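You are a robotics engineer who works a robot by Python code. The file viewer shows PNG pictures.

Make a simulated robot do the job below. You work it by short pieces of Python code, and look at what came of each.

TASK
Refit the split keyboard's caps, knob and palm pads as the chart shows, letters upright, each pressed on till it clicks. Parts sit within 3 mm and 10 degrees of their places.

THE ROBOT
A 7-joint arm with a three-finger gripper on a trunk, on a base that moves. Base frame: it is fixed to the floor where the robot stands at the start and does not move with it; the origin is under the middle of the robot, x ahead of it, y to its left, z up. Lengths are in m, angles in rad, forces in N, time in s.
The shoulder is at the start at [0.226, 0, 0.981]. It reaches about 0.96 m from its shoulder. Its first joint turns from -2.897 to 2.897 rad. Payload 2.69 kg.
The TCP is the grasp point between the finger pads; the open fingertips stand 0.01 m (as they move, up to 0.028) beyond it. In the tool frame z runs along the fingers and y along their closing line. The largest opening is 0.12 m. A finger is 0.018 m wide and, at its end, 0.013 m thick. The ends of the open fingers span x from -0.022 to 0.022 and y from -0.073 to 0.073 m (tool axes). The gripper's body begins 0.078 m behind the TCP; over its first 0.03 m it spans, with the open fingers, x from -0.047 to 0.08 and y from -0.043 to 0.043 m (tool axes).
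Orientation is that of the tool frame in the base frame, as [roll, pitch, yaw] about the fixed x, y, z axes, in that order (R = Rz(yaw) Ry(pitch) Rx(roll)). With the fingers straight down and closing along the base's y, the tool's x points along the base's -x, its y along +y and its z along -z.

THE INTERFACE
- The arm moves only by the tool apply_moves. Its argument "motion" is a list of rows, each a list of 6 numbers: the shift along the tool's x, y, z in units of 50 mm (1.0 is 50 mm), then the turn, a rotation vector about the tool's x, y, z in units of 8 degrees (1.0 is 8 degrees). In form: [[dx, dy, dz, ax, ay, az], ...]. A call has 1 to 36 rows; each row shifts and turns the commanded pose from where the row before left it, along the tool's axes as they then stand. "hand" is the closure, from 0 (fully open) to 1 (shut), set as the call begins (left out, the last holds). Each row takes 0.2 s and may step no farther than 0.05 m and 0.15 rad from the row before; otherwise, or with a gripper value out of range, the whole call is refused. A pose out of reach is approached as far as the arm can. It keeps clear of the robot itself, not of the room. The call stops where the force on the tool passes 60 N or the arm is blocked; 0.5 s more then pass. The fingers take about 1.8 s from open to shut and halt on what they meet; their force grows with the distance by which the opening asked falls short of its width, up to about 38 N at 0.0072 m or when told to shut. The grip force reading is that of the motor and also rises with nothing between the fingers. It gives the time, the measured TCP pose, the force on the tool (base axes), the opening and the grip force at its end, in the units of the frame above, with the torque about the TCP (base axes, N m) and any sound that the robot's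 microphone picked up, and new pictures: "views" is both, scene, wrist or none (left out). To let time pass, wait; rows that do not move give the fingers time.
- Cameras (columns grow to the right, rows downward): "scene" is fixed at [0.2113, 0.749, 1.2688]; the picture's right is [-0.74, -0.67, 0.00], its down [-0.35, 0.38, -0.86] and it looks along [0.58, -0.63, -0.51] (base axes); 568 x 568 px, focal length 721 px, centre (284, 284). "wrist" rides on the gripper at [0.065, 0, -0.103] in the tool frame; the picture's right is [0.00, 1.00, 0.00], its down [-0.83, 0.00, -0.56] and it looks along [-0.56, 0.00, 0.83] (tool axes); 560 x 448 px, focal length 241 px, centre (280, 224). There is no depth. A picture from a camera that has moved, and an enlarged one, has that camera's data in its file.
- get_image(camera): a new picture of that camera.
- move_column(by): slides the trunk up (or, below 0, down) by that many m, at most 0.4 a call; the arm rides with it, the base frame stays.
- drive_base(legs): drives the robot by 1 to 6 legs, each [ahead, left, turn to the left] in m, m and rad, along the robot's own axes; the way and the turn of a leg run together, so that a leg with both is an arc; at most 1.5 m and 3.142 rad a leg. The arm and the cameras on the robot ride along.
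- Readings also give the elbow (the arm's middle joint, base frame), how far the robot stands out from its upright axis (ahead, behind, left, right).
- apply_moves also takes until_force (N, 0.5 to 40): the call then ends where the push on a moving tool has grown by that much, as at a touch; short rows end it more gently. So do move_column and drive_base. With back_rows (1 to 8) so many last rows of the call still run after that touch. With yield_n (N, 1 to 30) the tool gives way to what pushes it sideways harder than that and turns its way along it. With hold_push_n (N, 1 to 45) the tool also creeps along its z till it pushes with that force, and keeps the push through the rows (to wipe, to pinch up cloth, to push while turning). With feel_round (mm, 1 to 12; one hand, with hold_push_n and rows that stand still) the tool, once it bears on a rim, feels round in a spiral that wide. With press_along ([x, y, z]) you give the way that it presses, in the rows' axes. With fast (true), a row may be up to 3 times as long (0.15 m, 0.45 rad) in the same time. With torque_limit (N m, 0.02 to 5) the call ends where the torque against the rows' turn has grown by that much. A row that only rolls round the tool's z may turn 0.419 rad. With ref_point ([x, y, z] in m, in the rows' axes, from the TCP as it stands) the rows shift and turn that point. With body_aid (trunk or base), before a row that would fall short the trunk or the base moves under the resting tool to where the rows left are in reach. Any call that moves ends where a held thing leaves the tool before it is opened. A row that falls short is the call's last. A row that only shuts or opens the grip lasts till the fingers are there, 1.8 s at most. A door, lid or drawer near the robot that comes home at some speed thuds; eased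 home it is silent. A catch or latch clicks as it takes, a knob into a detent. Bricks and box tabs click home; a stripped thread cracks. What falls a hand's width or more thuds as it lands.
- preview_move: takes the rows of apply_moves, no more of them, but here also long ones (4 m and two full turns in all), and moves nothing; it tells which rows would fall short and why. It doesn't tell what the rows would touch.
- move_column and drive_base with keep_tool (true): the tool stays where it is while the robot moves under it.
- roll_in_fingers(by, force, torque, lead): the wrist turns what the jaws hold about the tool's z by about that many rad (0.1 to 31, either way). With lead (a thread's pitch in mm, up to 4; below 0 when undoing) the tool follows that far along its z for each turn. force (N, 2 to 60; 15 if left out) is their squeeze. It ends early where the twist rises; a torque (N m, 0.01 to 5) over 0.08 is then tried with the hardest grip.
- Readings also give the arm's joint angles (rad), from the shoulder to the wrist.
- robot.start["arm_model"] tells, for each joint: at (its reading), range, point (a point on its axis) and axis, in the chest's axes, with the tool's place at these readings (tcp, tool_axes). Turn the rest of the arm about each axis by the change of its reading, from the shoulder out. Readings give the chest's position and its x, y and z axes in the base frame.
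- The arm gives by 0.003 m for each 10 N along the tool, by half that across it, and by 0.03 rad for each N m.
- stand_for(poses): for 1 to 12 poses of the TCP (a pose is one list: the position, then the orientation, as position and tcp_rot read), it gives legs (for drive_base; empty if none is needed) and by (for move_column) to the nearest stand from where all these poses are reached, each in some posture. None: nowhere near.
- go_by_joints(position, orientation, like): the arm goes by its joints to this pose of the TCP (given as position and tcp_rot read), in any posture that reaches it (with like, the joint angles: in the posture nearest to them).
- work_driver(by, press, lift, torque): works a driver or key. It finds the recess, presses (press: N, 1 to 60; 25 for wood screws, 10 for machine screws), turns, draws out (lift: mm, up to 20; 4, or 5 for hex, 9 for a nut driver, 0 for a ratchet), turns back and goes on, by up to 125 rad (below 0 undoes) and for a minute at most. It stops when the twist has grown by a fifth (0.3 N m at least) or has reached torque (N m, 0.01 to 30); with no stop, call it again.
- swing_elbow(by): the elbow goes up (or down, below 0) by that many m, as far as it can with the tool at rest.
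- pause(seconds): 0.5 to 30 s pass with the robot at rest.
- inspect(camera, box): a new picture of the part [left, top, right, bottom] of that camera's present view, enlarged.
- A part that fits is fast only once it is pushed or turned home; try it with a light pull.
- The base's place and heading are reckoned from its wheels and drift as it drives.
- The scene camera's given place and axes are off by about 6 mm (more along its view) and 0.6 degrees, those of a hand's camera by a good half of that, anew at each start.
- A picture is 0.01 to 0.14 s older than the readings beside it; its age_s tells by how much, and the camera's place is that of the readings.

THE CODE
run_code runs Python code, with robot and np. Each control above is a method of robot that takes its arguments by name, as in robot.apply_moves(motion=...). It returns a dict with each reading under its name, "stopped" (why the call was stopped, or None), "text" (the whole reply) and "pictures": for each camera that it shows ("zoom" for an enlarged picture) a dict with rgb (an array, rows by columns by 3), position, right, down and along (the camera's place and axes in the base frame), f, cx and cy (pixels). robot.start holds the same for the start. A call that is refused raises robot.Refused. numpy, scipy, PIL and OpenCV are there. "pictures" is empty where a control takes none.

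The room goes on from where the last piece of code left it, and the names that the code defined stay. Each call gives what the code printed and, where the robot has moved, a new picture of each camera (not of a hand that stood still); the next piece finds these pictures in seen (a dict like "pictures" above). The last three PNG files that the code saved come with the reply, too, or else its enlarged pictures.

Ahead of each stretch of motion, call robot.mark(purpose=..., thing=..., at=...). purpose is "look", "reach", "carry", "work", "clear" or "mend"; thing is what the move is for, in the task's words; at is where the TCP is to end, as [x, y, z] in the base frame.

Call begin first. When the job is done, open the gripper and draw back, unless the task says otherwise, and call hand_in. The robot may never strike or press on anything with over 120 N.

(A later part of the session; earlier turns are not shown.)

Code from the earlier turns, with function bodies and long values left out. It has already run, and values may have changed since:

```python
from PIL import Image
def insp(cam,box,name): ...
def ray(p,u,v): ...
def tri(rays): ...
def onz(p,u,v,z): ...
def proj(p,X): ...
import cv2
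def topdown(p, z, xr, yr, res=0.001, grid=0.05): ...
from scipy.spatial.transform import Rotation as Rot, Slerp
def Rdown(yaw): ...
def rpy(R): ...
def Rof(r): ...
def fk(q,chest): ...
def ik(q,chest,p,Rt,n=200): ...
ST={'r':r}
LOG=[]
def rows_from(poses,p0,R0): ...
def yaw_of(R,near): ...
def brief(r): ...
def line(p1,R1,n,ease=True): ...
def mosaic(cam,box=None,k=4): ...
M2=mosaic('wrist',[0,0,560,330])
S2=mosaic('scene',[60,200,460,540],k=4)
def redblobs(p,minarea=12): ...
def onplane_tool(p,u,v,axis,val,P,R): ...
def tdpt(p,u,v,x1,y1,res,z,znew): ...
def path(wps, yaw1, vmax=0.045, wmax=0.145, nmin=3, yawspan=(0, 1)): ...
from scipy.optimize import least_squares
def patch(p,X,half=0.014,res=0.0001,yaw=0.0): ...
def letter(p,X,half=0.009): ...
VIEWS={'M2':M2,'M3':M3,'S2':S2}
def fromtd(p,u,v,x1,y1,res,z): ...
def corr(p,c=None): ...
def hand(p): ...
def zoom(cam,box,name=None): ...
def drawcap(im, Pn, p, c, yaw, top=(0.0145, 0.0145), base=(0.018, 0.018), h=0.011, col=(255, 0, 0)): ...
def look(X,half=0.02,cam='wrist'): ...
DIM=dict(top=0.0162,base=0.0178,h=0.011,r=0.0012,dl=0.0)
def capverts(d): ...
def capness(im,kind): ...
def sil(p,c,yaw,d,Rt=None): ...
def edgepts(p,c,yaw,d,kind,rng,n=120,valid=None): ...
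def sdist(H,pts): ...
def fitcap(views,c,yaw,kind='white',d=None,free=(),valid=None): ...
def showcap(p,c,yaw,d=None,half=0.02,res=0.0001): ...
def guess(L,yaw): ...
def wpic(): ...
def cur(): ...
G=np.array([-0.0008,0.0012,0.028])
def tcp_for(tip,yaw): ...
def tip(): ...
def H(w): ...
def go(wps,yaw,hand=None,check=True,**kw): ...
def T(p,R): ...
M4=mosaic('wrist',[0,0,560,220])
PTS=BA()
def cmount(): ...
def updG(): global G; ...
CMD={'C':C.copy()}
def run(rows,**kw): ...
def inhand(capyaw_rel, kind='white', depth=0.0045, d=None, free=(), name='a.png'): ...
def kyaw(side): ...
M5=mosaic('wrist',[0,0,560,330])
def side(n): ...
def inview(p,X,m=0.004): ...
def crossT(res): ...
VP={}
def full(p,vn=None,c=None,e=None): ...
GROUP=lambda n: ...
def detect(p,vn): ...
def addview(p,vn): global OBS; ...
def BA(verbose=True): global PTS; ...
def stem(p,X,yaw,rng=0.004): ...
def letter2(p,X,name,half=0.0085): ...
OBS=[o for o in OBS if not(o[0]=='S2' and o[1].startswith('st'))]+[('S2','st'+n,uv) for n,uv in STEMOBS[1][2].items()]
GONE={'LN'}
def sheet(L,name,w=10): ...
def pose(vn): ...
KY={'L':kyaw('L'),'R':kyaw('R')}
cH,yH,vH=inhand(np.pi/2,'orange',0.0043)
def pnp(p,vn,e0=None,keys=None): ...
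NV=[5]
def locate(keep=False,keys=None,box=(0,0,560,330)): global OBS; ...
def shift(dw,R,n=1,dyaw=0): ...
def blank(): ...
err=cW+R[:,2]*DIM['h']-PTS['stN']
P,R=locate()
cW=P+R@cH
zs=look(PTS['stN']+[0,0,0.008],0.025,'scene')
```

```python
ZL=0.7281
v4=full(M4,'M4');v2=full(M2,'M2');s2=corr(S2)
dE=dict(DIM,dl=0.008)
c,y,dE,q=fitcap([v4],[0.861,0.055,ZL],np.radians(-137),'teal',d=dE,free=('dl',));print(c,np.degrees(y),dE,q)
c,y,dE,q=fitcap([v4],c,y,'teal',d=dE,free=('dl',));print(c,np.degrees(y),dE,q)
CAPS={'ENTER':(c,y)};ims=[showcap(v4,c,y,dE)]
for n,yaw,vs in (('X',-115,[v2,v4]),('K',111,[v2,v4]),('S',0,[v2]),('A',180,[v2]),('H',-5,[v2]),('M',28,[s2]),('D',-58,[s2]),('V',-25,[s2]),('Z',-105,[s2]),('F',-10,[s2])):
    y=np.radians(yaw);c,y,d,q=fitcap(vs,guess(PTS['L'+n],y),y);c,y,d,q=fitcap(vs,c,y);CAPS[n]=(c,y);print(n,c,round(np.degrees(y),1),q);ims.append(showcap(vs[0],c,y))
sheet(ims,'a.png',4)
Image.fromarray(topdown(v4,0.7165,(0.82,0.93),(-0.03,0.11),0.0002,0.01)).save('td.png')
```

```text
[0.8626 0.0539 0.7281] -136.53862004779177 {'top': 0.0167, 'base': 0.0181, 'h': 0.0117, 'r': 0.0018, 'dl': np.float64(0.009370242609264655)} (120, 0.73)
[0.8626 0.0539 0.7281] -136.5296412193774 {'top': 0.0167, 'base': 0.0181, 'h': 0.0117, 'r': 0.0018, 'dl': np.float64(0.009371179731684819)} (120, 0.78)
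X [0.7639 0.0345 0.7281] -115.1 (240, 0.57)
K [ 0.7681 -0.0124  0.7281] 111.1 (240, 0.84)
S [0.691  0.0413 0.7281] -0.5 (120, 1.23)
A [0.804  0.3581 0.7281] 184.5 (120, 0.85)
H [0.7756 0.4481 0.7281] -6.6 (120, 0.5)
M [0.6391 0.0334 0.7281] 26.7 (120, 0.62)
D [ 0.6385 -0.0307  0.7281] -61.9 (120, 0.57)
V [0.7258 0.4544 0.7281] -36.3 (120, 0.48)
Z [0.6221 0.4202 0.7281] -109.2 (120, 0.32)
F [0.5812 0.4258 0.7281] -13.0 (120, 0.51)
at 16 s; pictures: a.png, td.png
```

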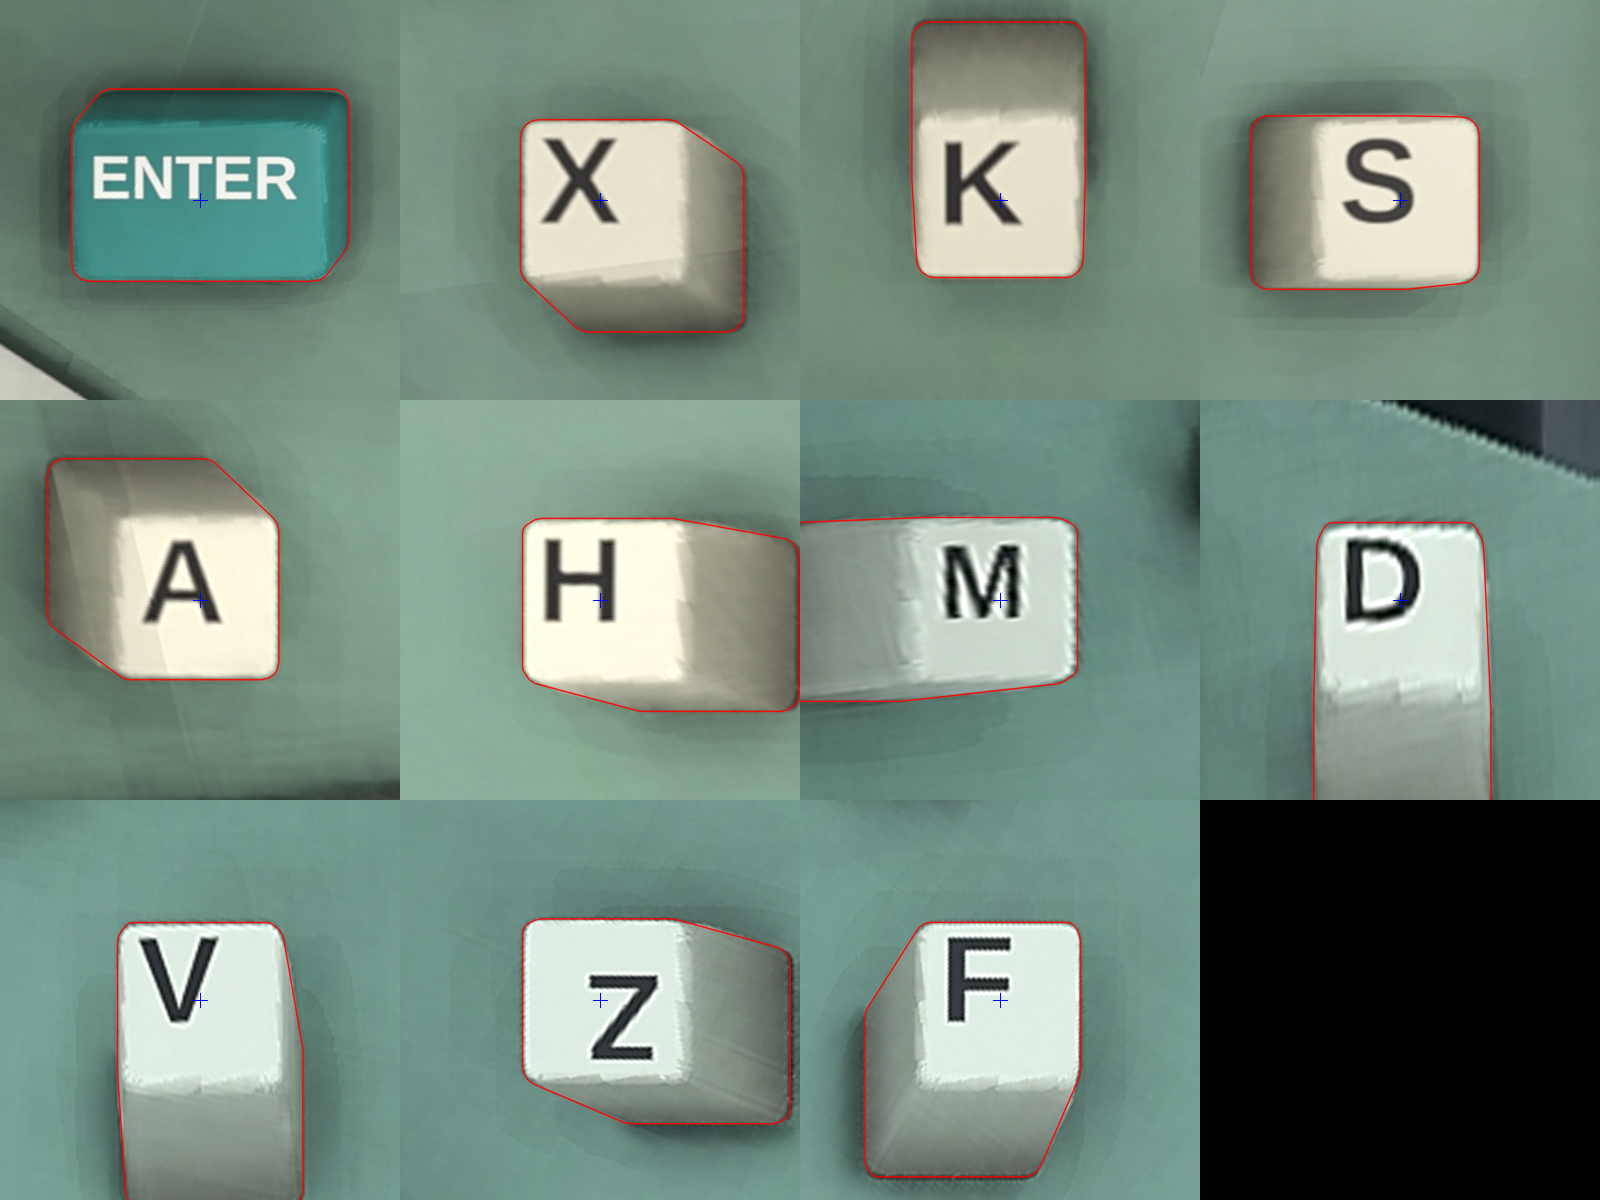

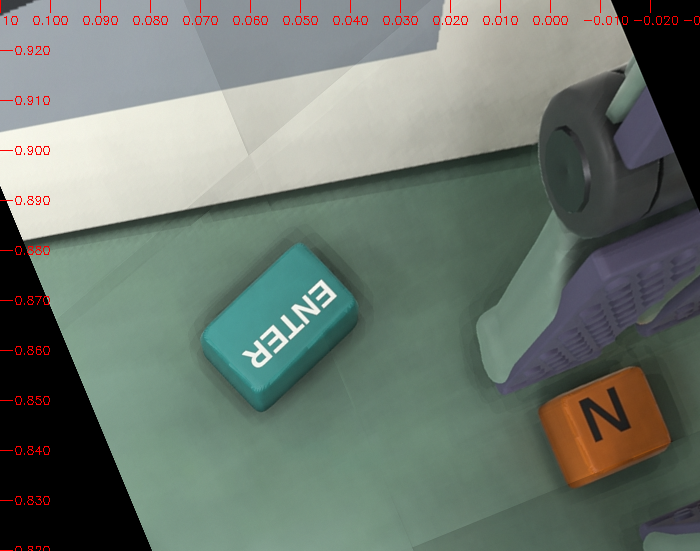

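```python
CAPS['Z']=(CAPS['Z'][0],np.radians(70.8))
EST={'T':T(*ST['pose'])}
EST['T'][2,3]+=0.001
def meas():return hand(wpic())
def cur():return EST['T'][:3,3].copy(),EST['T'][:3,:3].copy()
def run(rows,**kw):
    D=np.eye(4)
    for w in rows:D=D@T(np.array(w[:3])*0.05,Rot.from_rotvec(np.array(w[3:])*np.radians(8)).as_matrix())
    r=robot.apply_moves(motion=[[float(v) for v in w] for w in rows],**kw);ST['r']=r
    b=T(*meas());b[:3,3]=(b[:3,3]+np.array(r['position']))/2+[-0.0005,0.0008,-0.0002]
    CMD['C']=CMD['C']@D;EST['T']=EST['T']@D
    if r['stopped']:EST['T'][:3,3]=b[:3,3];CMD['C'][:3,3]=b[:3,3]
    ST['yaw']=yaw_of(b[:3,:3],ST.get('ytarget',ST['yaw']))
    LOG.append({k:v for k,v in r.items() if k!='pictures'});brief(r)
    print('  meas-est',(b[:3,3]-EST['T'][:3,3])*1000)
    return r
def brief(r):
    print('t',r['time'],'pos',r['position'],'yaw %.1f'%np.degrees(ST['yaw']),'F',r['contact_force'],'T',r['ft_torque'],'w',r['grip_width'],'gf',r['grip_force'],'q',r['joint angles'])
    known=('time','position','tcp_rot','contact_force','ft_torque','grip_width','grip_force','joint angles','elbow','trunk travel','robot x','stands out','chest','joints allow')
    for l in r['text'].split('\n'):
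        if not l.startswith(known):print('  >>',l)
def locate(keep=False,keys=None,box=(0,0,560,330),adopt=1.0):
    global OBS
    NV[0]+=1;vn='M%d'%NV[0];p=mosaic('wrist',list(box));d=pnp(p,vn,keys=keys);P,R=pose(vn)
    if keep:OBS+=[(vn,n,uv) for n,uv in d.items()]
    q=full(p,vn)
    if not keep:del VIEWS[vn]
    print('  true-est',(P-EST['T'][:3,3])*1000,Rot.from_matrix(R@EST['T'][:3,:3].T).as_rotvec()*1000)
    ST['view']=q;ST['pose']=(P,R);ST['det']=d
    if len(d)>=2 and adopt:EST['T']=T(EST['T'][:3,3]+adopt*(P-EST['T'][:3,3]),R)
    return P,R
ZERO=[0.,0,0,0,0,0]
def go(wps,yaw,hand=None,pre=0,post=1,**kw):
    pk={k:kw.pop(k) for k in list(kw) if k in('vmax','wmax','nmin','yawspan')}
    rows=[ZERO]*pre+path([tcp_for(w,yaw) if k else tcp_for(w,ST['yaw']) for w,k in zip(wps,[i>0 or len(wps)<3 for i in range(len(wps))])],yaw,**pk)+[ZERO]*post
    t=robot.preview_move(motion=rows)['text']
    if 'every row is in reach' not in t:raise Exception(t)
    if hand is not None:kw['hand']=hand
    r=run(rows,**kw);print('  rows',len(rows));return r
GONE|={'stN'}
cE,yE=CAPS['ENTER'];yG=yE-np.pi/2
t0=tip()
robot.mark(purpose="reach",thing="ENTER cap",at=list(tcp_for(cE-[0,0,0.0045],yG)))
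r=go([t0+[0,0,0.022],t0+[0.03,-0.03,0.055],cE+[-0.02,0.015,0.05],cE+[0,0,0.012]],yG,hand=H(0.026),pre=1,yawspan=(0.1,0.92))
P,R=locate()
v=ST['view'];c,y,_,q=fitcap([v],cE,yE,'teal',d=dE);print(c,np.degrees(y),q,(R.T@(c-P)-G)*1000)
Image.fromarray(showcap(v,c,y,dE,0.04,0.00015)).save('a.png')
zs=look(cE+[0,0,0.012],0.035,'scene');Image.fromarray(zs['rgb']).save('b.png')
zs=look(PTS['stN']+[0,0,0.008],0.035,'scene');Image.fromarray(zs['rgb']).save('c.png')
```

```text
t 22.3 pos [0.8664, 0.0573, 0.7698] yaw -226.5 F [0.0, -0.1, -0.5] T [0.01, 0.02, -0.01] w 0.0256 gf 0.0 q [0.876, 1.855, -1.888, 1.325, -1.203, 1.351, 1.169]
  meas-est [1.7278 1.9914 0.0863]
  rows 27
no landmarks
  true-est [ 2.3308  0.9465 -0.0463] [2.8017 6.71   0.6765]
[0.861  0.0546 0.7281] -136.50599243028864 (46, 0.28) [-2.205   2.9    11.9839]
at 22 s; pictures: scene, wrist, a.png, b.png, c.png
```

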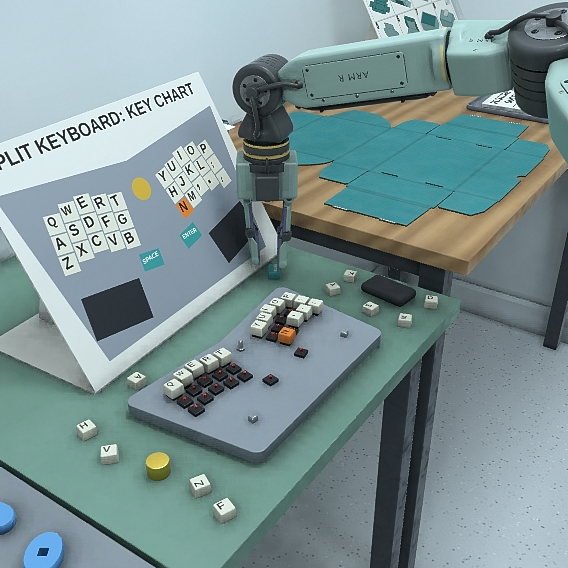

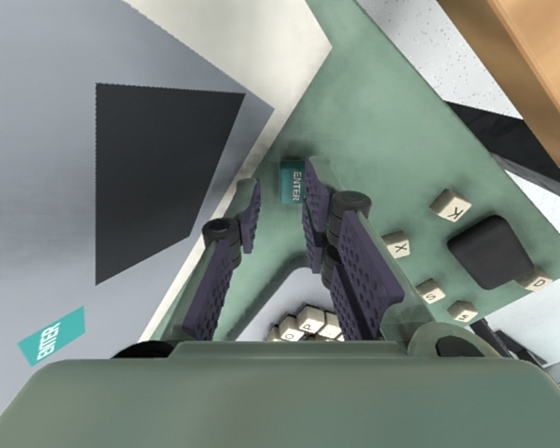

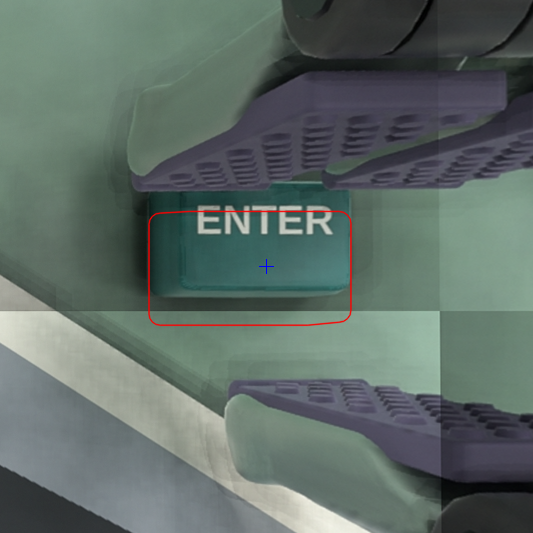

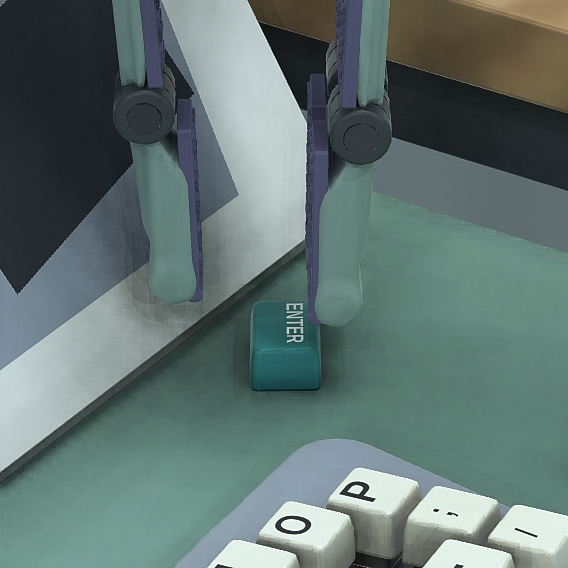

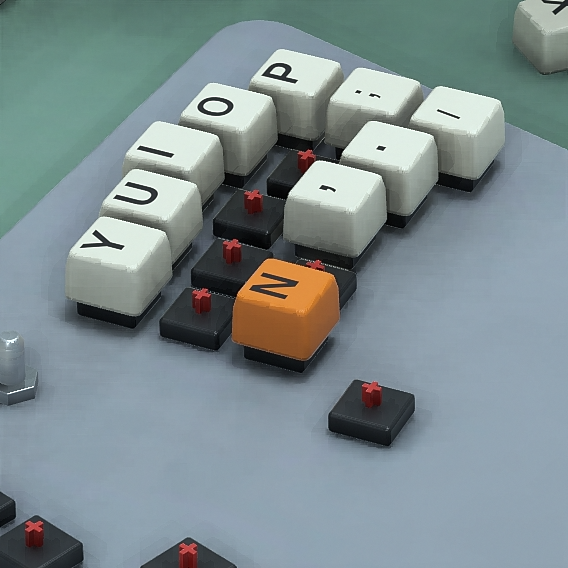

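```python
M9=mosaic('wrist',[0,0,560,345])
d=pnp(M9,'M9',e0=np.array([0.0047,0.0028,0,0,0,0]));print(list(d))
OBS+=[('M9',n,uv) for n,uv in d.items()]
d=addview(M5,'M5')
BA()
P,R=pose('M9');v=corr(look(cE));v=full(look(cE),None,None,VP['M9'])
c,y,_,q=fitcap([full(M4,'M4')],cE,yE,'teal',d=dE);c,y,_,q=fitcap([full(M4,'M4')],c,y,'teal',d=dE);print(c,np.degrees(y),q,(R.T@(c-P)-G)*1000)
Image.fromarray(showcap(v,c,y,dE,0.025,0.0001)).save('a.png')
print({k:v*1000 for k,v in VP.items() if k in VIEWS})
```

```text
pnp M9 8 rms 0.091 mm; corr [ 5.4273  2.1411  0.1931 -0.1019  1.1255 -2.1495] sd [0.0845 0.1251 0.1371] []
['LK', 'LO', 'LP', 'LS', 'LX', 'stL', 'LM', 'LD']
w [-1.2543 -0.3179 -1.3908 -0.6039  3.3542  0.7154] +- [0.4708 1.673  2.4258 1.4005 1.9203 2.4232]
s [ 4.4517  2.0586 11.5343  5.2215 -1.1897  4.2033] z [0.7453 0.7534 0.73  ] G [ 0.2586  0.1886 28.8136]
S2 41 0.2 [0.] []
M2 38 0.15 [-0.2663  0.1003  0.1841  0.9945  1.0236  0.8105] []
M3 3 0.11 [ 0.0155  0.0279  0.0581 -0.0504 -0.069  -0.4434] []
M4 3 0.24 [-0.1947 -0.4418  0.3674 -0.2237  0.4959  0.6177] []
M9 8 0.28 [ 0.138   0.148   0.3033 -0.1994  0.7047 -0.3653] []
M5 12 0.2 [ 0.2964  0.2101 -1.0541 -0.8289  0.4523 -0.4285] []
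[0.8602 0.0531 0.7281] -136.62369663098812 (120, 0.84) [-1.6447  7.0949 12.5617]
{'M2': array([-0.2663,  0.1003,  0.1841,  0.9945,  1.0236,  0.8105]), 'M3': array([ 0.0155,  0.0279,  0.0581, -0.0504, -0.069 , -0.4434]), 'M4': array([-0.1947, -0.4418,  0.3674, -0.2237,  0.4959,  0.6177]), 'M5': array([ 0.2964,  0.2101, -1.0541, -0.8289,  0.4523, -0.4285]), 'M9': array([ 0.138 ,  0.148 ,  0.3033, -0.1994,  0.7047, -0.3653])}
at 22 s; pictures: a.png
```

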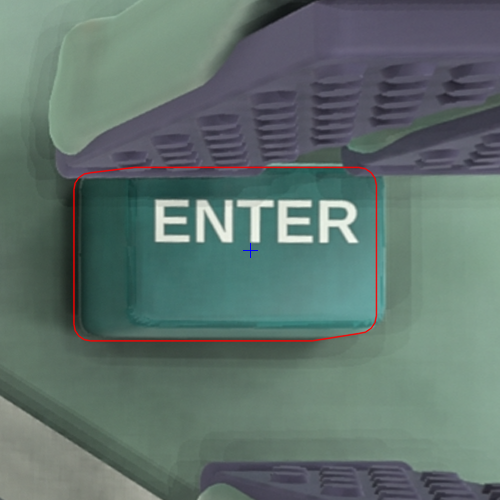

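```python
def refit():
    global ZL,ZS,ZK,KY
    ZL=PTS['LF'][2];ZS=PTS['stA'][2];ZK=PTS['LQ'][2];KY={'L':kyaw('L'),'R':kyaw('R')}
    v4=full(M4,'M4');v2=full(M2,'M2');s2=corr(S2)
    for n,vs in (('X',[v2,v4]),('K',[v2,v4]),('S',[v2]),('A',[v2]),('H',[v2]),('M',[s2]),('D',[s2]),('V',[s2]),('Z',[s2]),('F',[s2])):
        y=CAPS[n][1];c0=guess(PTS['L'+n],y);c0[2]=ZL
        c,y,d,q=fitcap(vs,c0,y);c,y,d,q=fitcap(vs,c,y);CAPS[n]=(c,y);print(n,c,round(np.degrees(y),1),q,'letter off',(Rot.from_euler('z',-y).as_matrix()@(PTS['L'+n]-c))*1000)
refit()
print(np.degrees(list(KY.values())),[round(np.linalg.norm(PTS['st'+a]-PTS['st'+b]),5) for a,b in ['AZ','SX','DC','FV','GB','HN','JM']])
c[2]=ZL
c,y,dE,q=fitcap([full(M4,'M4')],c,yE,'teal',d=dE,free=('dl',));c,y,dE,q=fitcap([full(M4,'M4')],c,y,'teal',d=dE,free=('dl',));print(c,np.degrees(y),dE['dl'],q,(R.T@(c-P)-G)*1000)
cE,yE=c,y
Image.fromarray(showcap(v,c,y,dE,0.025,0.0001)).save('a.png')
EST['T']=T(P,R)
```

```text
X [0.7618 0.034  0.73  ] -115.2 (240, 0.8) letter off [1.9057 2.0615 0.    ]
K [ 0.7658 -0.0125  0.73  ] 110.9 (240, 0.77) letter off [1.7038 2.6154 0.    ]
S [0.6897 0.0409 0.73  ] -0.5 (120, 0.54) letter off [1.7238 2.049  0.    ]
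A [0.8026 0.3547 0.73  ] 184.3 (120, 0.5) letter off [1.534  1.7875 0.    ]
H [0.7747 0.4442 0.73  ] -6.7 (120, 0.61) letter off [1.9457 1.9334 0.    ]
M [0.6381 0.0329 0.73  ] 26.8 (120, 0.74) letter off [1.9295 1.8387 0.    ]
D [ 0.6373 -0.0306  0.73  ] -62.2 (120, 0.89) letter off [1.7573 2.0466 0.    ]
V [0.7254 0.4504 0.73  ] -36.3 (120, 0.55) letter off [2.2351 2.0637 0.    ]
Z [0.6222 0.4165 0.73  ] 70.6 (120, 0.5) letter off [1.6174 2.3636 0.    ]
F [0.5815 0.422  0.73  ] -13.1 (120, 0.35) letter off [2.6916 2.996  0.    ]
[-2.4767 17.6544] [np.float64(0.01949), np.float64(0.01945), np.float64(0.01948), np.float64(0.01946), np.float64(0.01948), np.float64(0.01948), np.float64(0.01948)]
[0.8598 0.0532 0.73  ] -136.81771521061697 0.009094189066567334 (120, 0.6) [-2.0111  7.2715 10.7099]
at 22 s; pictures: a.png
```

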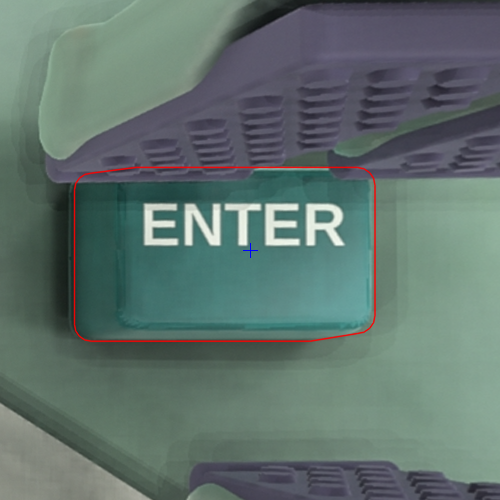

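```python
yG=yE-np.pi/2
r=go([cE+[0,0,0.005],cE-[0,0,0.004]],yG,nmin=4,post=0)
P,R=locate(box=(0,0,560,345))
v=full(look(cE),None,None,VP['M%d'%NV[0]])
print((R.T@(cE-P)-G)*1000)
Image.fromarray(showcap(v,cE,yE,dE,0.025,0.0001)).save('a.png')
zs=look(cE+[0,0,0.005],0.025,'scene');Image.fromarray(zs['rgb']).save('b.png')
```

```text
t 23.6 pos [0.8586, 0.0536, 0.7548] yaw -226.3 F [-0.1, 0.5, 0.6] T [-0.01, 0.01, 0.01] w 0.0256 gf 0.0 q [0.901, 1.85, -1.902, 1.37, -1.225, 1.316, 1.187]
  meas-est [-2.4313 -0.0122  0.6825]
  rows 4
pnp M10 3 rms 0.206 mm; corr [ 3.7517  1.4324  1.3165 -0.2834 -4.4972 -1.1284] sd [0.4489 0.1634 0.5651] [('LX', np.float64(0.28))]
  true-est [ 1.0822 -0.2761  3.0499] [-3.2051 -5.8959  7.1295]
[-1.1252  0.6534 -0.9568]
at 24 s; pictures: scene, wrist, a.png, b.png
```

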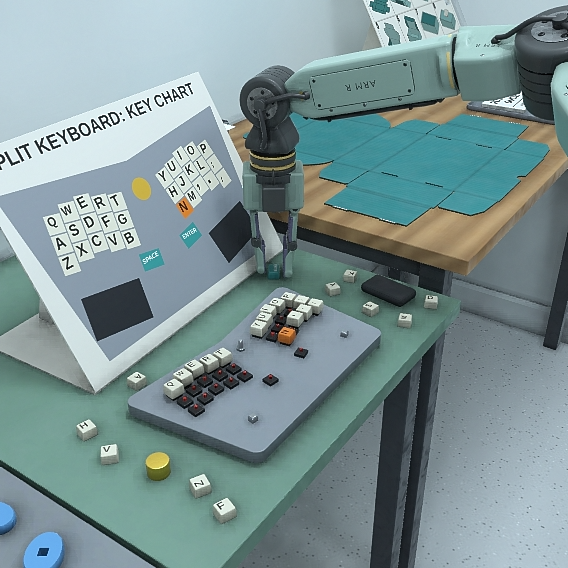

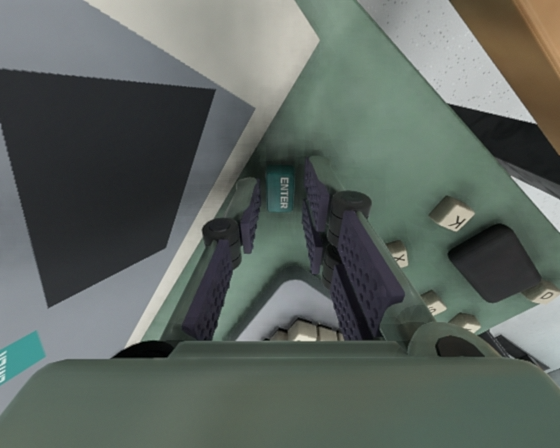

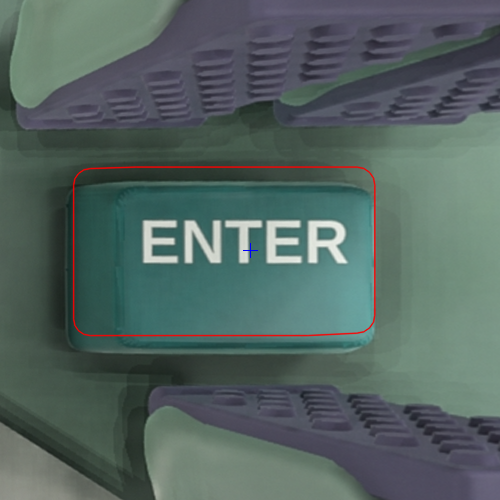

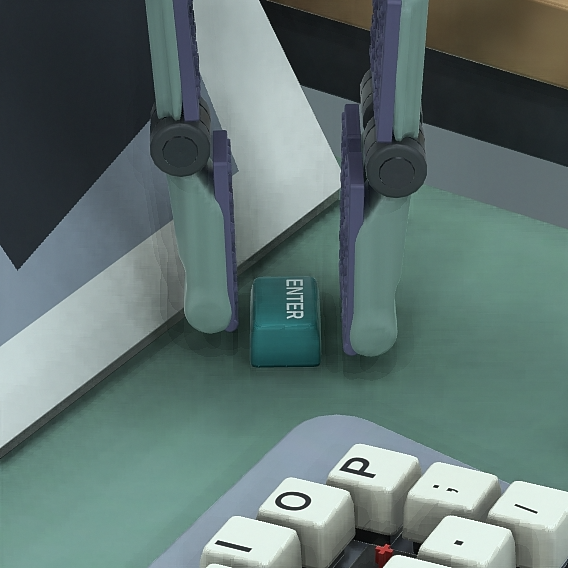

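```python
Pm,Rm=meas();print(Pm,ST['r']['position'])
EST['T']=T((Pm+np.array(ST['r']['position']))/2,Rm)
r=run([ZERO],hand=H(0.009))
Pm2,Rm=meas();print(Pm2)
zz=np.mean([Pm[2],Pm2[2],LOG[-1]['position'][2],LOG[-2]['position'][2]]);dep=ZL-(zz-G[2]);print('depth',dep)
inhand(np.pi/2,'teal',dep,d=dE,free=('z',),name=None)
cH,yH,vH=inhand(np.pi/2,'teal',dep,d=dE)
```

```text
[0.8571 0.0518 0.7565] [0.8586, 0.0536, 0.7548]
t 24.3 pos [0.8586, 0.0536, 0.7548] yaw -227.0 F [0.1, 0.1, -0.5] T [0.02, -0.02, -0.05] w 0.0173 gf 30.9 q [0.901, 1.85, -1.902, 1.37, -1.225, 1.316, 1.196]
  >> mean force: [0.22, -0.17, -0.14]
  meas-est [-0.2887  0.9942 -0.7283]
[0.8575 0.0522 0.7554]
depth 0.003381719504151448
in hand [ 0.1252 -0.3623 -3.0782] yaw 90.53 (120, 0.55)
in hand [ 0.2591 -0.3832 -3.3817] yaw 90.51 (120, 0.52)
at 24 s; pictures: scene, wrist, a.png
```

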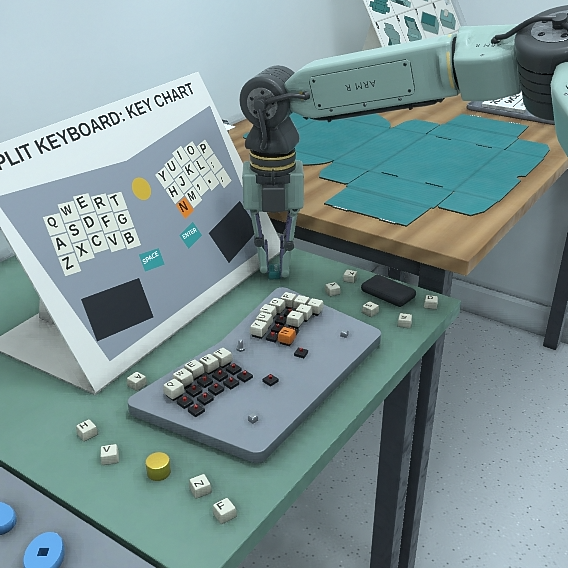

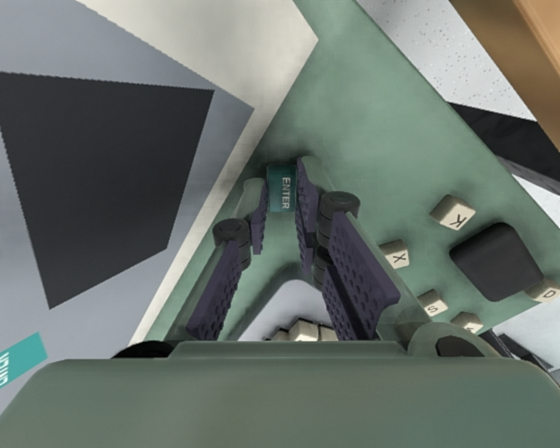

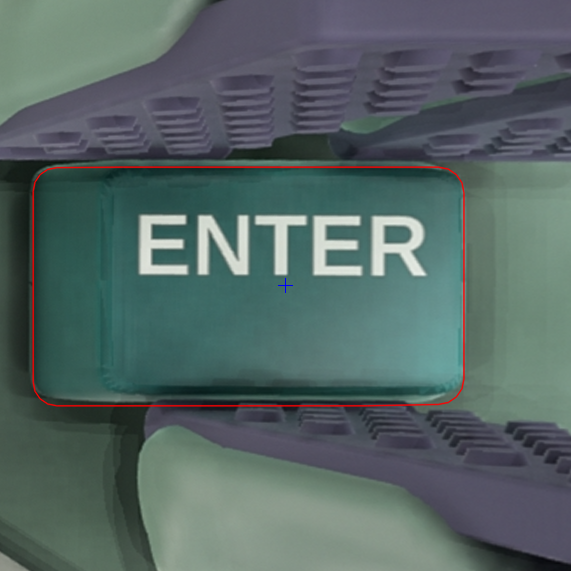

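```python
cH,yH,vH=inhand(np.pi/2,'teal',0.0032,d=dE,name=None)
PTS['K_N']=PTS['stN']+Rot.from_euler('z',KY['R']).as_matrix()@[0.0018,0.0018,0];PTS['K_N'][2]=ZK
yP=KY['R']-yH
tp=PTS['stENTER']+[0,0,DIM['h']+0.004]-Rdown(yP)@(cH-G)
t0=tip()
robot.mark(purpose="carry",thing="ENTER cap",at=list(tcp_for(tp-[0,0,0.0075],yP)))
r=go([t0+[-0.003,0,0.025],t0+[-0.04,0.03,0.058],tp+[0.008,-0.008,0.022],tp],yP,yawspan=(0.08,0.92))
def kb(n):return GROUP(n)!='loose' and n not in NEW
NEW={'K_N'}
P,R=locate(keys=kb,keep=True)
inhand(np.pi/2,'teal',0.0032,d=dE)
def report(n):
    cW=P+R@cH;e=cW+R[:,2]*DIM['h']-PTS['st'+n]
    print('bottom-stem mm',e*1000,'above home %.2f'%((cW[2]-ZK)*1000),'tilt',R[:2,2],'yaw err %.2f'%((np.degrees(yaw_of(R,ST['yaw'])+yH-KY[side(n)])+180)%360-180));return e
err=report('ENTER')
zs=look(PTS['stENTER']+[0,0,0.008],0.025,'scene');Image.fromarray(zs['rgb']).save('b.png')
```

```text
in hand [ 0.1772 -0.3712 -3.2   ] yaw 90.48 (120, 0.53)
t 29.6 pos [0.6829, 0.1962, 0.7873] yaw -73.4 F [0.0, 0.4, 0.4] T [-0.02, 0.0, 0.0] w 0.0173 gf 34.9 q [1.108, 1.808, -1.59, 2.142, -1.381, 1.424, -0.848]
  meas-est [ 1.8434 -0.5413 -0.4439]
  rows 25
pnp M11 9 rms 0.026 mm; corr [-0.8334  0.7971  0.0363  0.1748  0.1655  0.8654] sd [0.0793 0.0708 0.1277] []
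  true-est [ 1.493  -1.3882 -1.1541] [ 1.9532 -5.8037 -8.2789]
in hand [ 0.2477  0.3102 -3.2   ] yaw 91.19 (117, 1.22)
bottom-stem mm [ 1.7128 -1.3138  2.8455] above home 6.46 tilt [0.0058 0.0019] yaw err -0.47
at 30 s; pictures: scene, wrist, a.png, b.png
```

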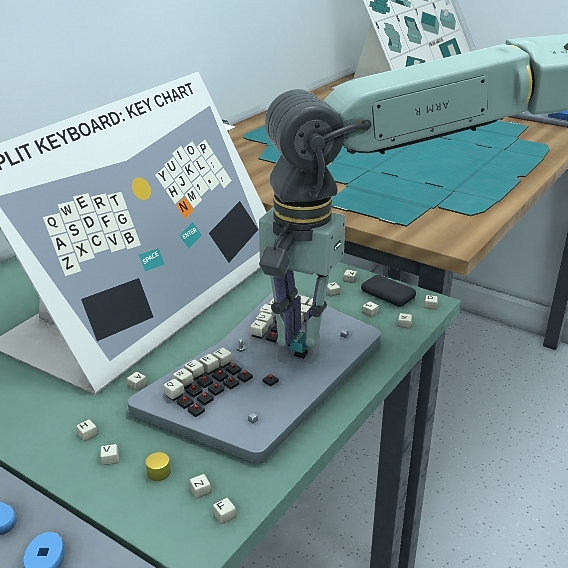

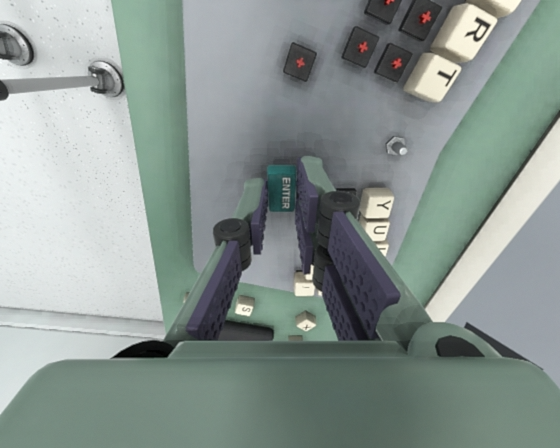

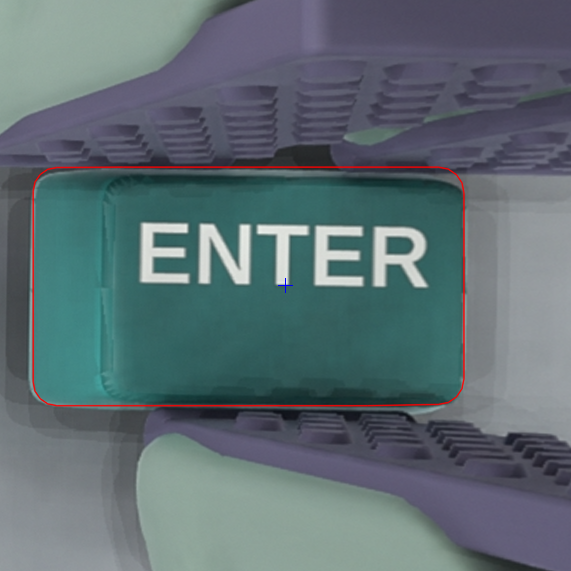

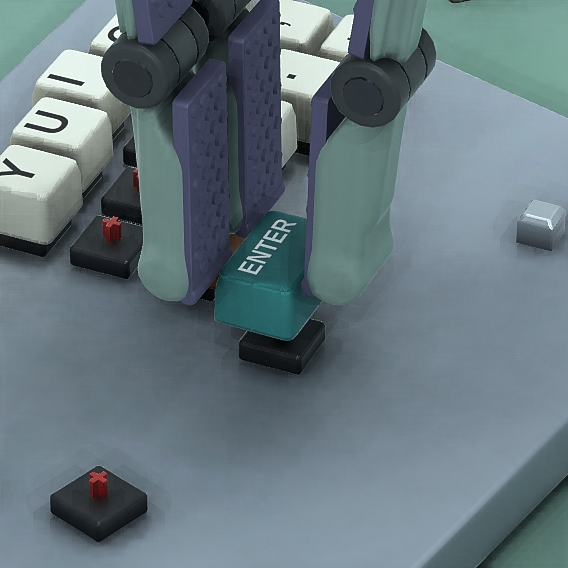

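```python
def overlay(p,c,Rc,d=None,col=(255,0,0),im=None,k=2):
    d=d or DIM
    if im is None:im=cv2.resize(p['rgb'],None,fx=k,fy=k,interpolation=cv2.INTER_CUBIC)
    V=capverts(d);n=len(V)//4
    for ring in (V[n:2*n],V[2*n:3*n]):
        cv2.polylines(im,[np.round((proj(p,ring@Rc.T+c)*k-0.5)*16).astype(np.int32)],True,col,1,cv2.LINE_AA,4)
    return im
def Rz(a):return Rot.from_euler('z',a).as_matrix()
zs=corr(look(PTS['stENTER']+[0,0,0.008],0.02,'scene'))
Image.fromarray(overlay(zs,P+R@cH,R@np.diag([-1.,1,-1])@Rz(yH),dE)).save('b.png')
print(R,Rof(ST['r']))
```

```text
[[-0.2873  0.9578  0.0058]
 [ 0.9578  0.2873  0.0019]
 [ 0.0002  0.0061 -1.    ]] [[-0.2861  0.9582  0.0032]
 [ 0.9582  0.2861  0.002 ]
 [ 0.001   0.0036 -1.    ]]
at 30 s; pictures: b.png
```

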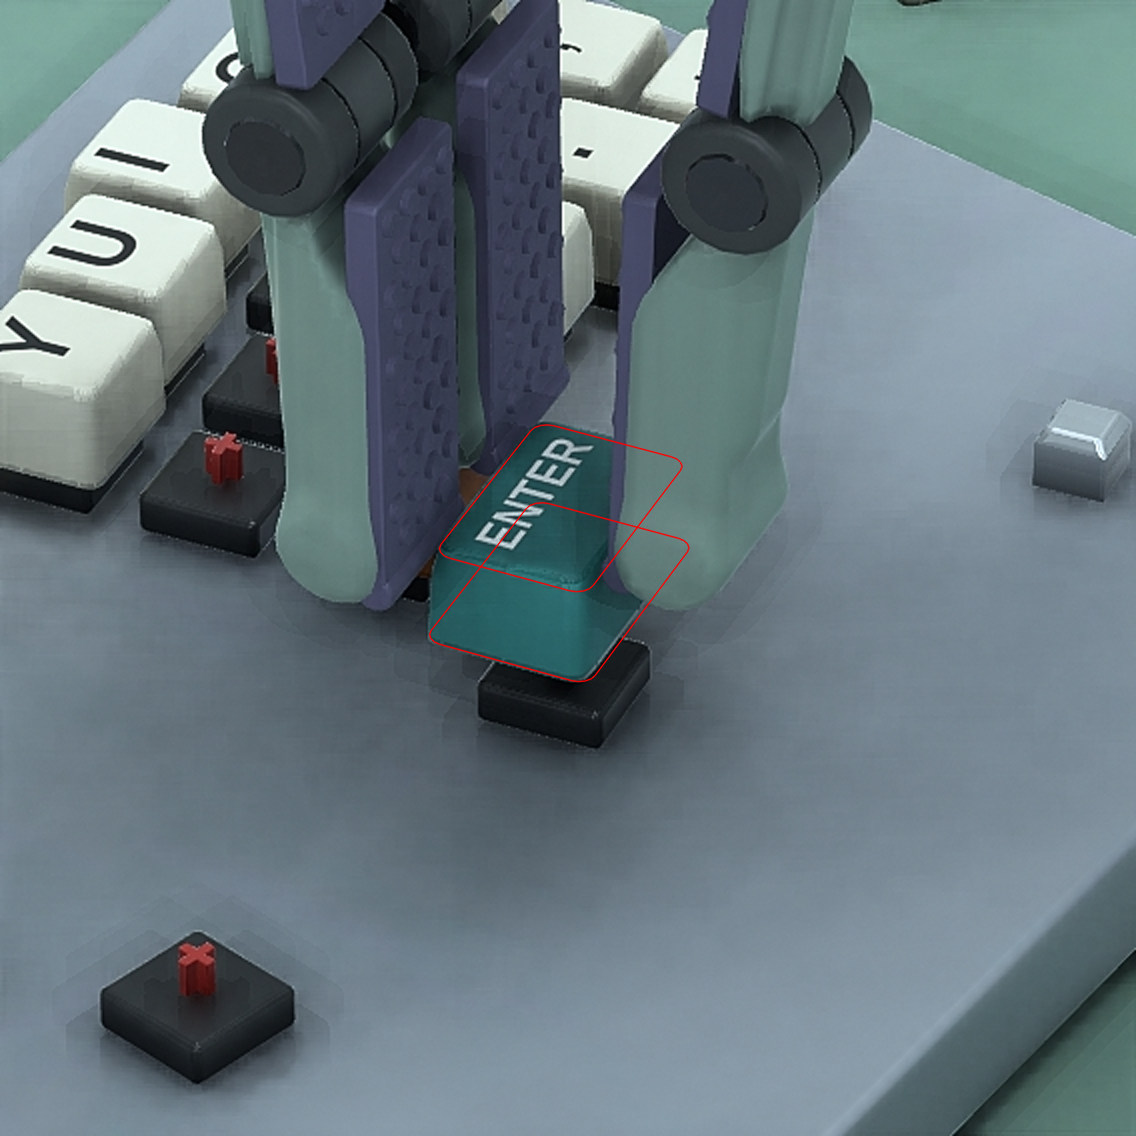

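```python
cH[1]+=0.0003
err=report('ENTER')
r=run(shift([-err[0],-err[1],0.0006-err[2]],R,2)+[ZERO])
P,R=locate(keys=kb);err=report('ENTER');blank()
```

```text
bottom-stem mm [ 2.0002 -1.2276  2.8474] above home 6.46 tilt [0.0058 0.0019] yaw err -0.47
t 30.4 pos [0.6797, 0.199, 0.7842] yaw -73.2 F [-0.2, 0.1, -0.9] T [-0.04, 0.01, -0.03] w 0.0173 gf 35.1 q [1.108, 1.808, -1.592, 2.149, -1.384, 1.421, -0.84]
  meas-est [-0.1298  2.804   0.8598]
pnp M12 9 rms 0.035 mm; corr [-1.317  -1.0492 -0.3874  0.0864  0.2576 -1.1615] sd [0.0763 0.0701 0.1318] []
  true-est [-0.2441  0.4951  0.728 ] [ 0.2215 -1.1006 -0.144 ]
bottom-stem mm [-0.2029  0.5034  1.3283] above home 4.95 tilt [0.0069 0.0021] yaw err -0.48
at 30 s; pictures: scene, wrist
```

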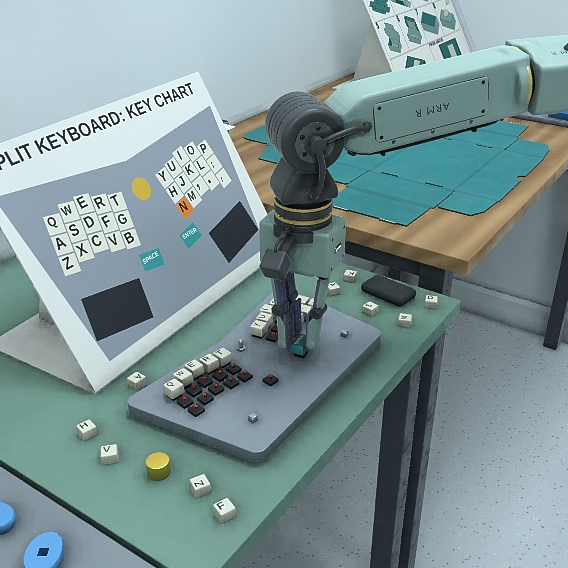

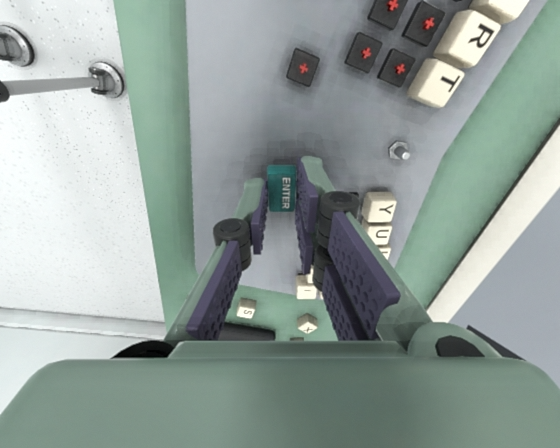

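```python
robot.mark(purpose="work",thing="ENTER cap",at=list(P-[0,0,0.005]))
r=run(shift([0,0,-0.005],R,10),until_force=2)
P,R=locate(keys=kb);err=report('ENTER')
zs=corr(look(PTS['stENTER']+[0,0,0.008],0.02,'scene'))
Image.fromarray(overlay(zs,P+R@cH,R@np.diag([-1.,1,-1])@Rz(yH),dE)).save('b.png')
```

```text
t 32.2 pos [0.6803, 0.1985, 0.7819] yaw -73.4 F [0.5, 0.6, 0.8] T [-0.01, 0.0, 0.01] w 0.0173 gf 34.8 q [1.107, 1.806, -1.597, 2.15, -1.389, 1.417, -0.838]
  >> stopped in row 6: the force on the tool changed by as much as was asked; the commanded pose now lies on the row's line, as far along as the tool got
  meas-est [0. 0. 0.]
pnp M13 9 rms 0.035 mm; corr [-0.5078 -0.45   -0.4192 -0.6552 -0.1807  0.8639] sd [0.073  0.0678 0.1315] []
  true-est [-0.0484 -1.3502  0.0034] [-0.1419  1.0306 -0.1607]
bottom-stem mm [-0.3186  1.3161 -0.6697] above home 2.95 tilt [0.0059 0.002 ] yaw err -0.49
at 32 s; pictures: scene, wrist, b.png
```

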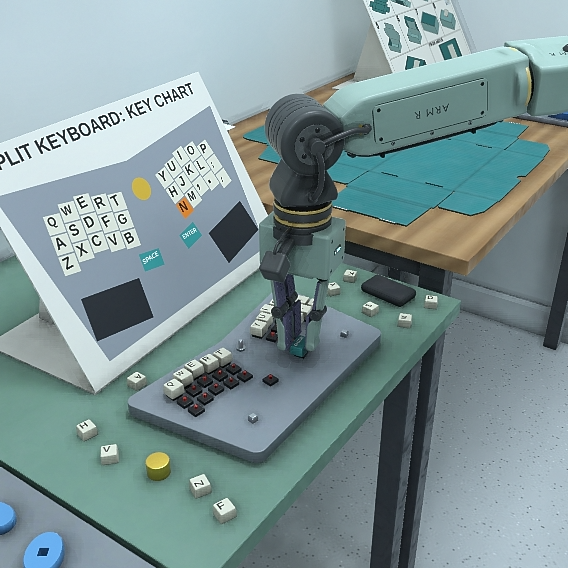

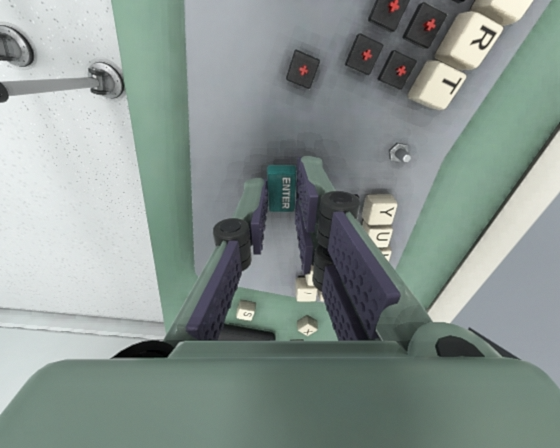

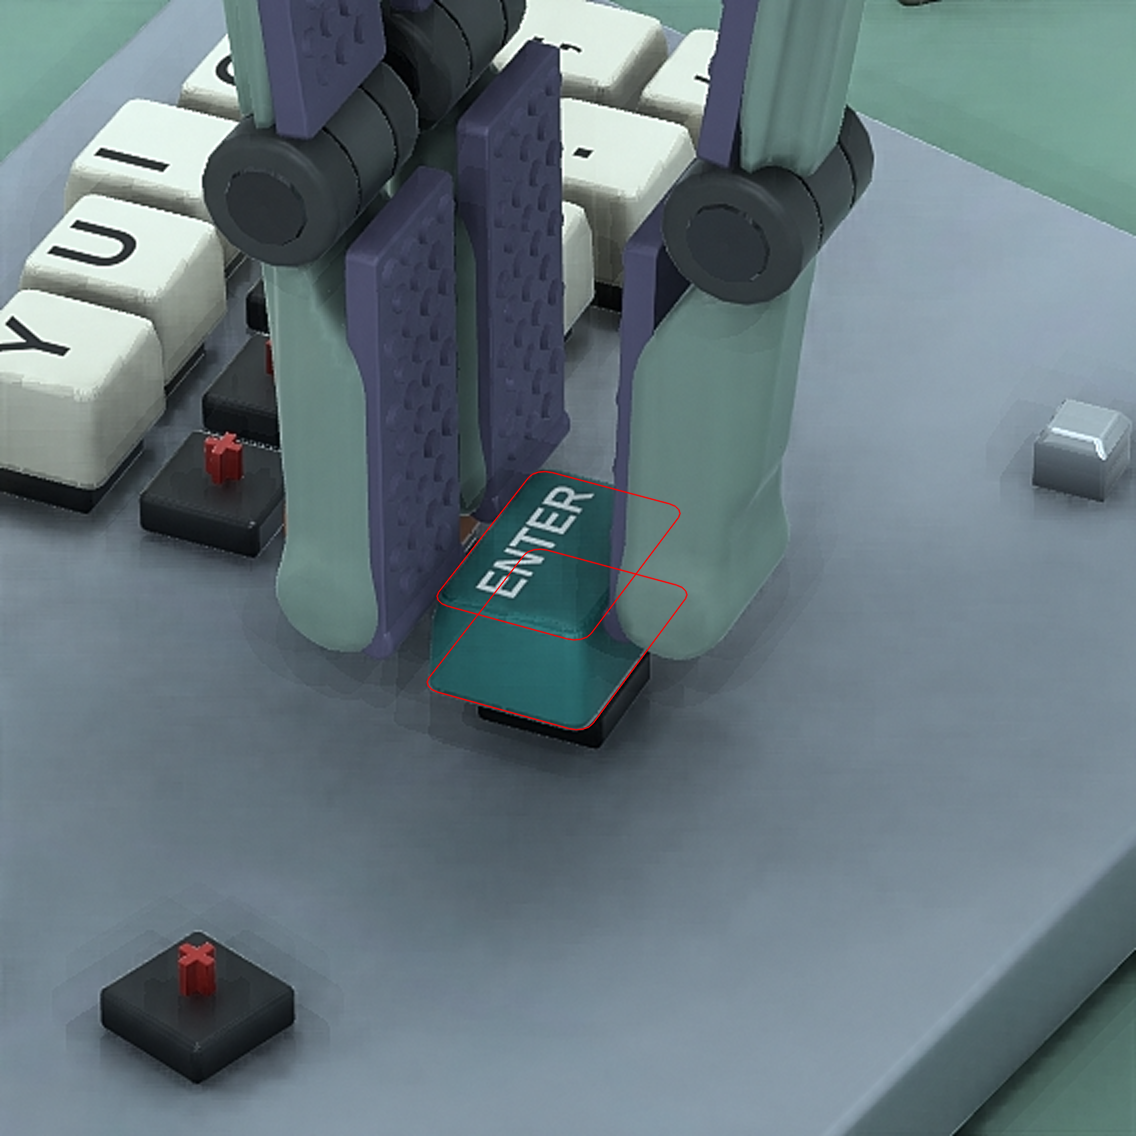

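```python
r=run(shift([0.0002,-0.001,-0.001],R,1)+[ZERO]*2)
P,R=locate(keys=kb);err=report('ENTER')
zs=corr(look(PTS['stENTER']+[0,0,0.008],0.02,'scene'))
Image.fromarray(overlay(zs,P+R@cH,R@np.diag([-1.,1,-1])@Rz(yH),dE)).save('b.png')
```

```text
t 32.9 pos [0.6787, 0.1974, 0.7815] yaw -73.3 F [0.6, 1.0, 3.8] T [-0.03, -0.07, 0.02] w 0.0173 gf 34.6 q [1.11, 1.805, -1.599, 2.152, -1.393, 1.415, -0.84]
  >> mean force: [0.05, 0.59, 3.4]
  meas-est [-0.7343  1.7221  0.5558]
pnp M14 9 rms 0.028 mm; corr [-0.9806 -1.1096 -0.5327  0.406  -0.1922  0.9255] sd [0.0722 0.0674 0.1314] []
  true-est [-0.2381  0.1842  0.405 ] [ 1.2709 -1.6075  1.1923]
bottom-stem mm [-0.2975  0.548  -1.2636] above home 2.35 tilt [0.0075 0.0033] yaw err -0.42
at 33 s; pictures: scene, wrist, b.png
```

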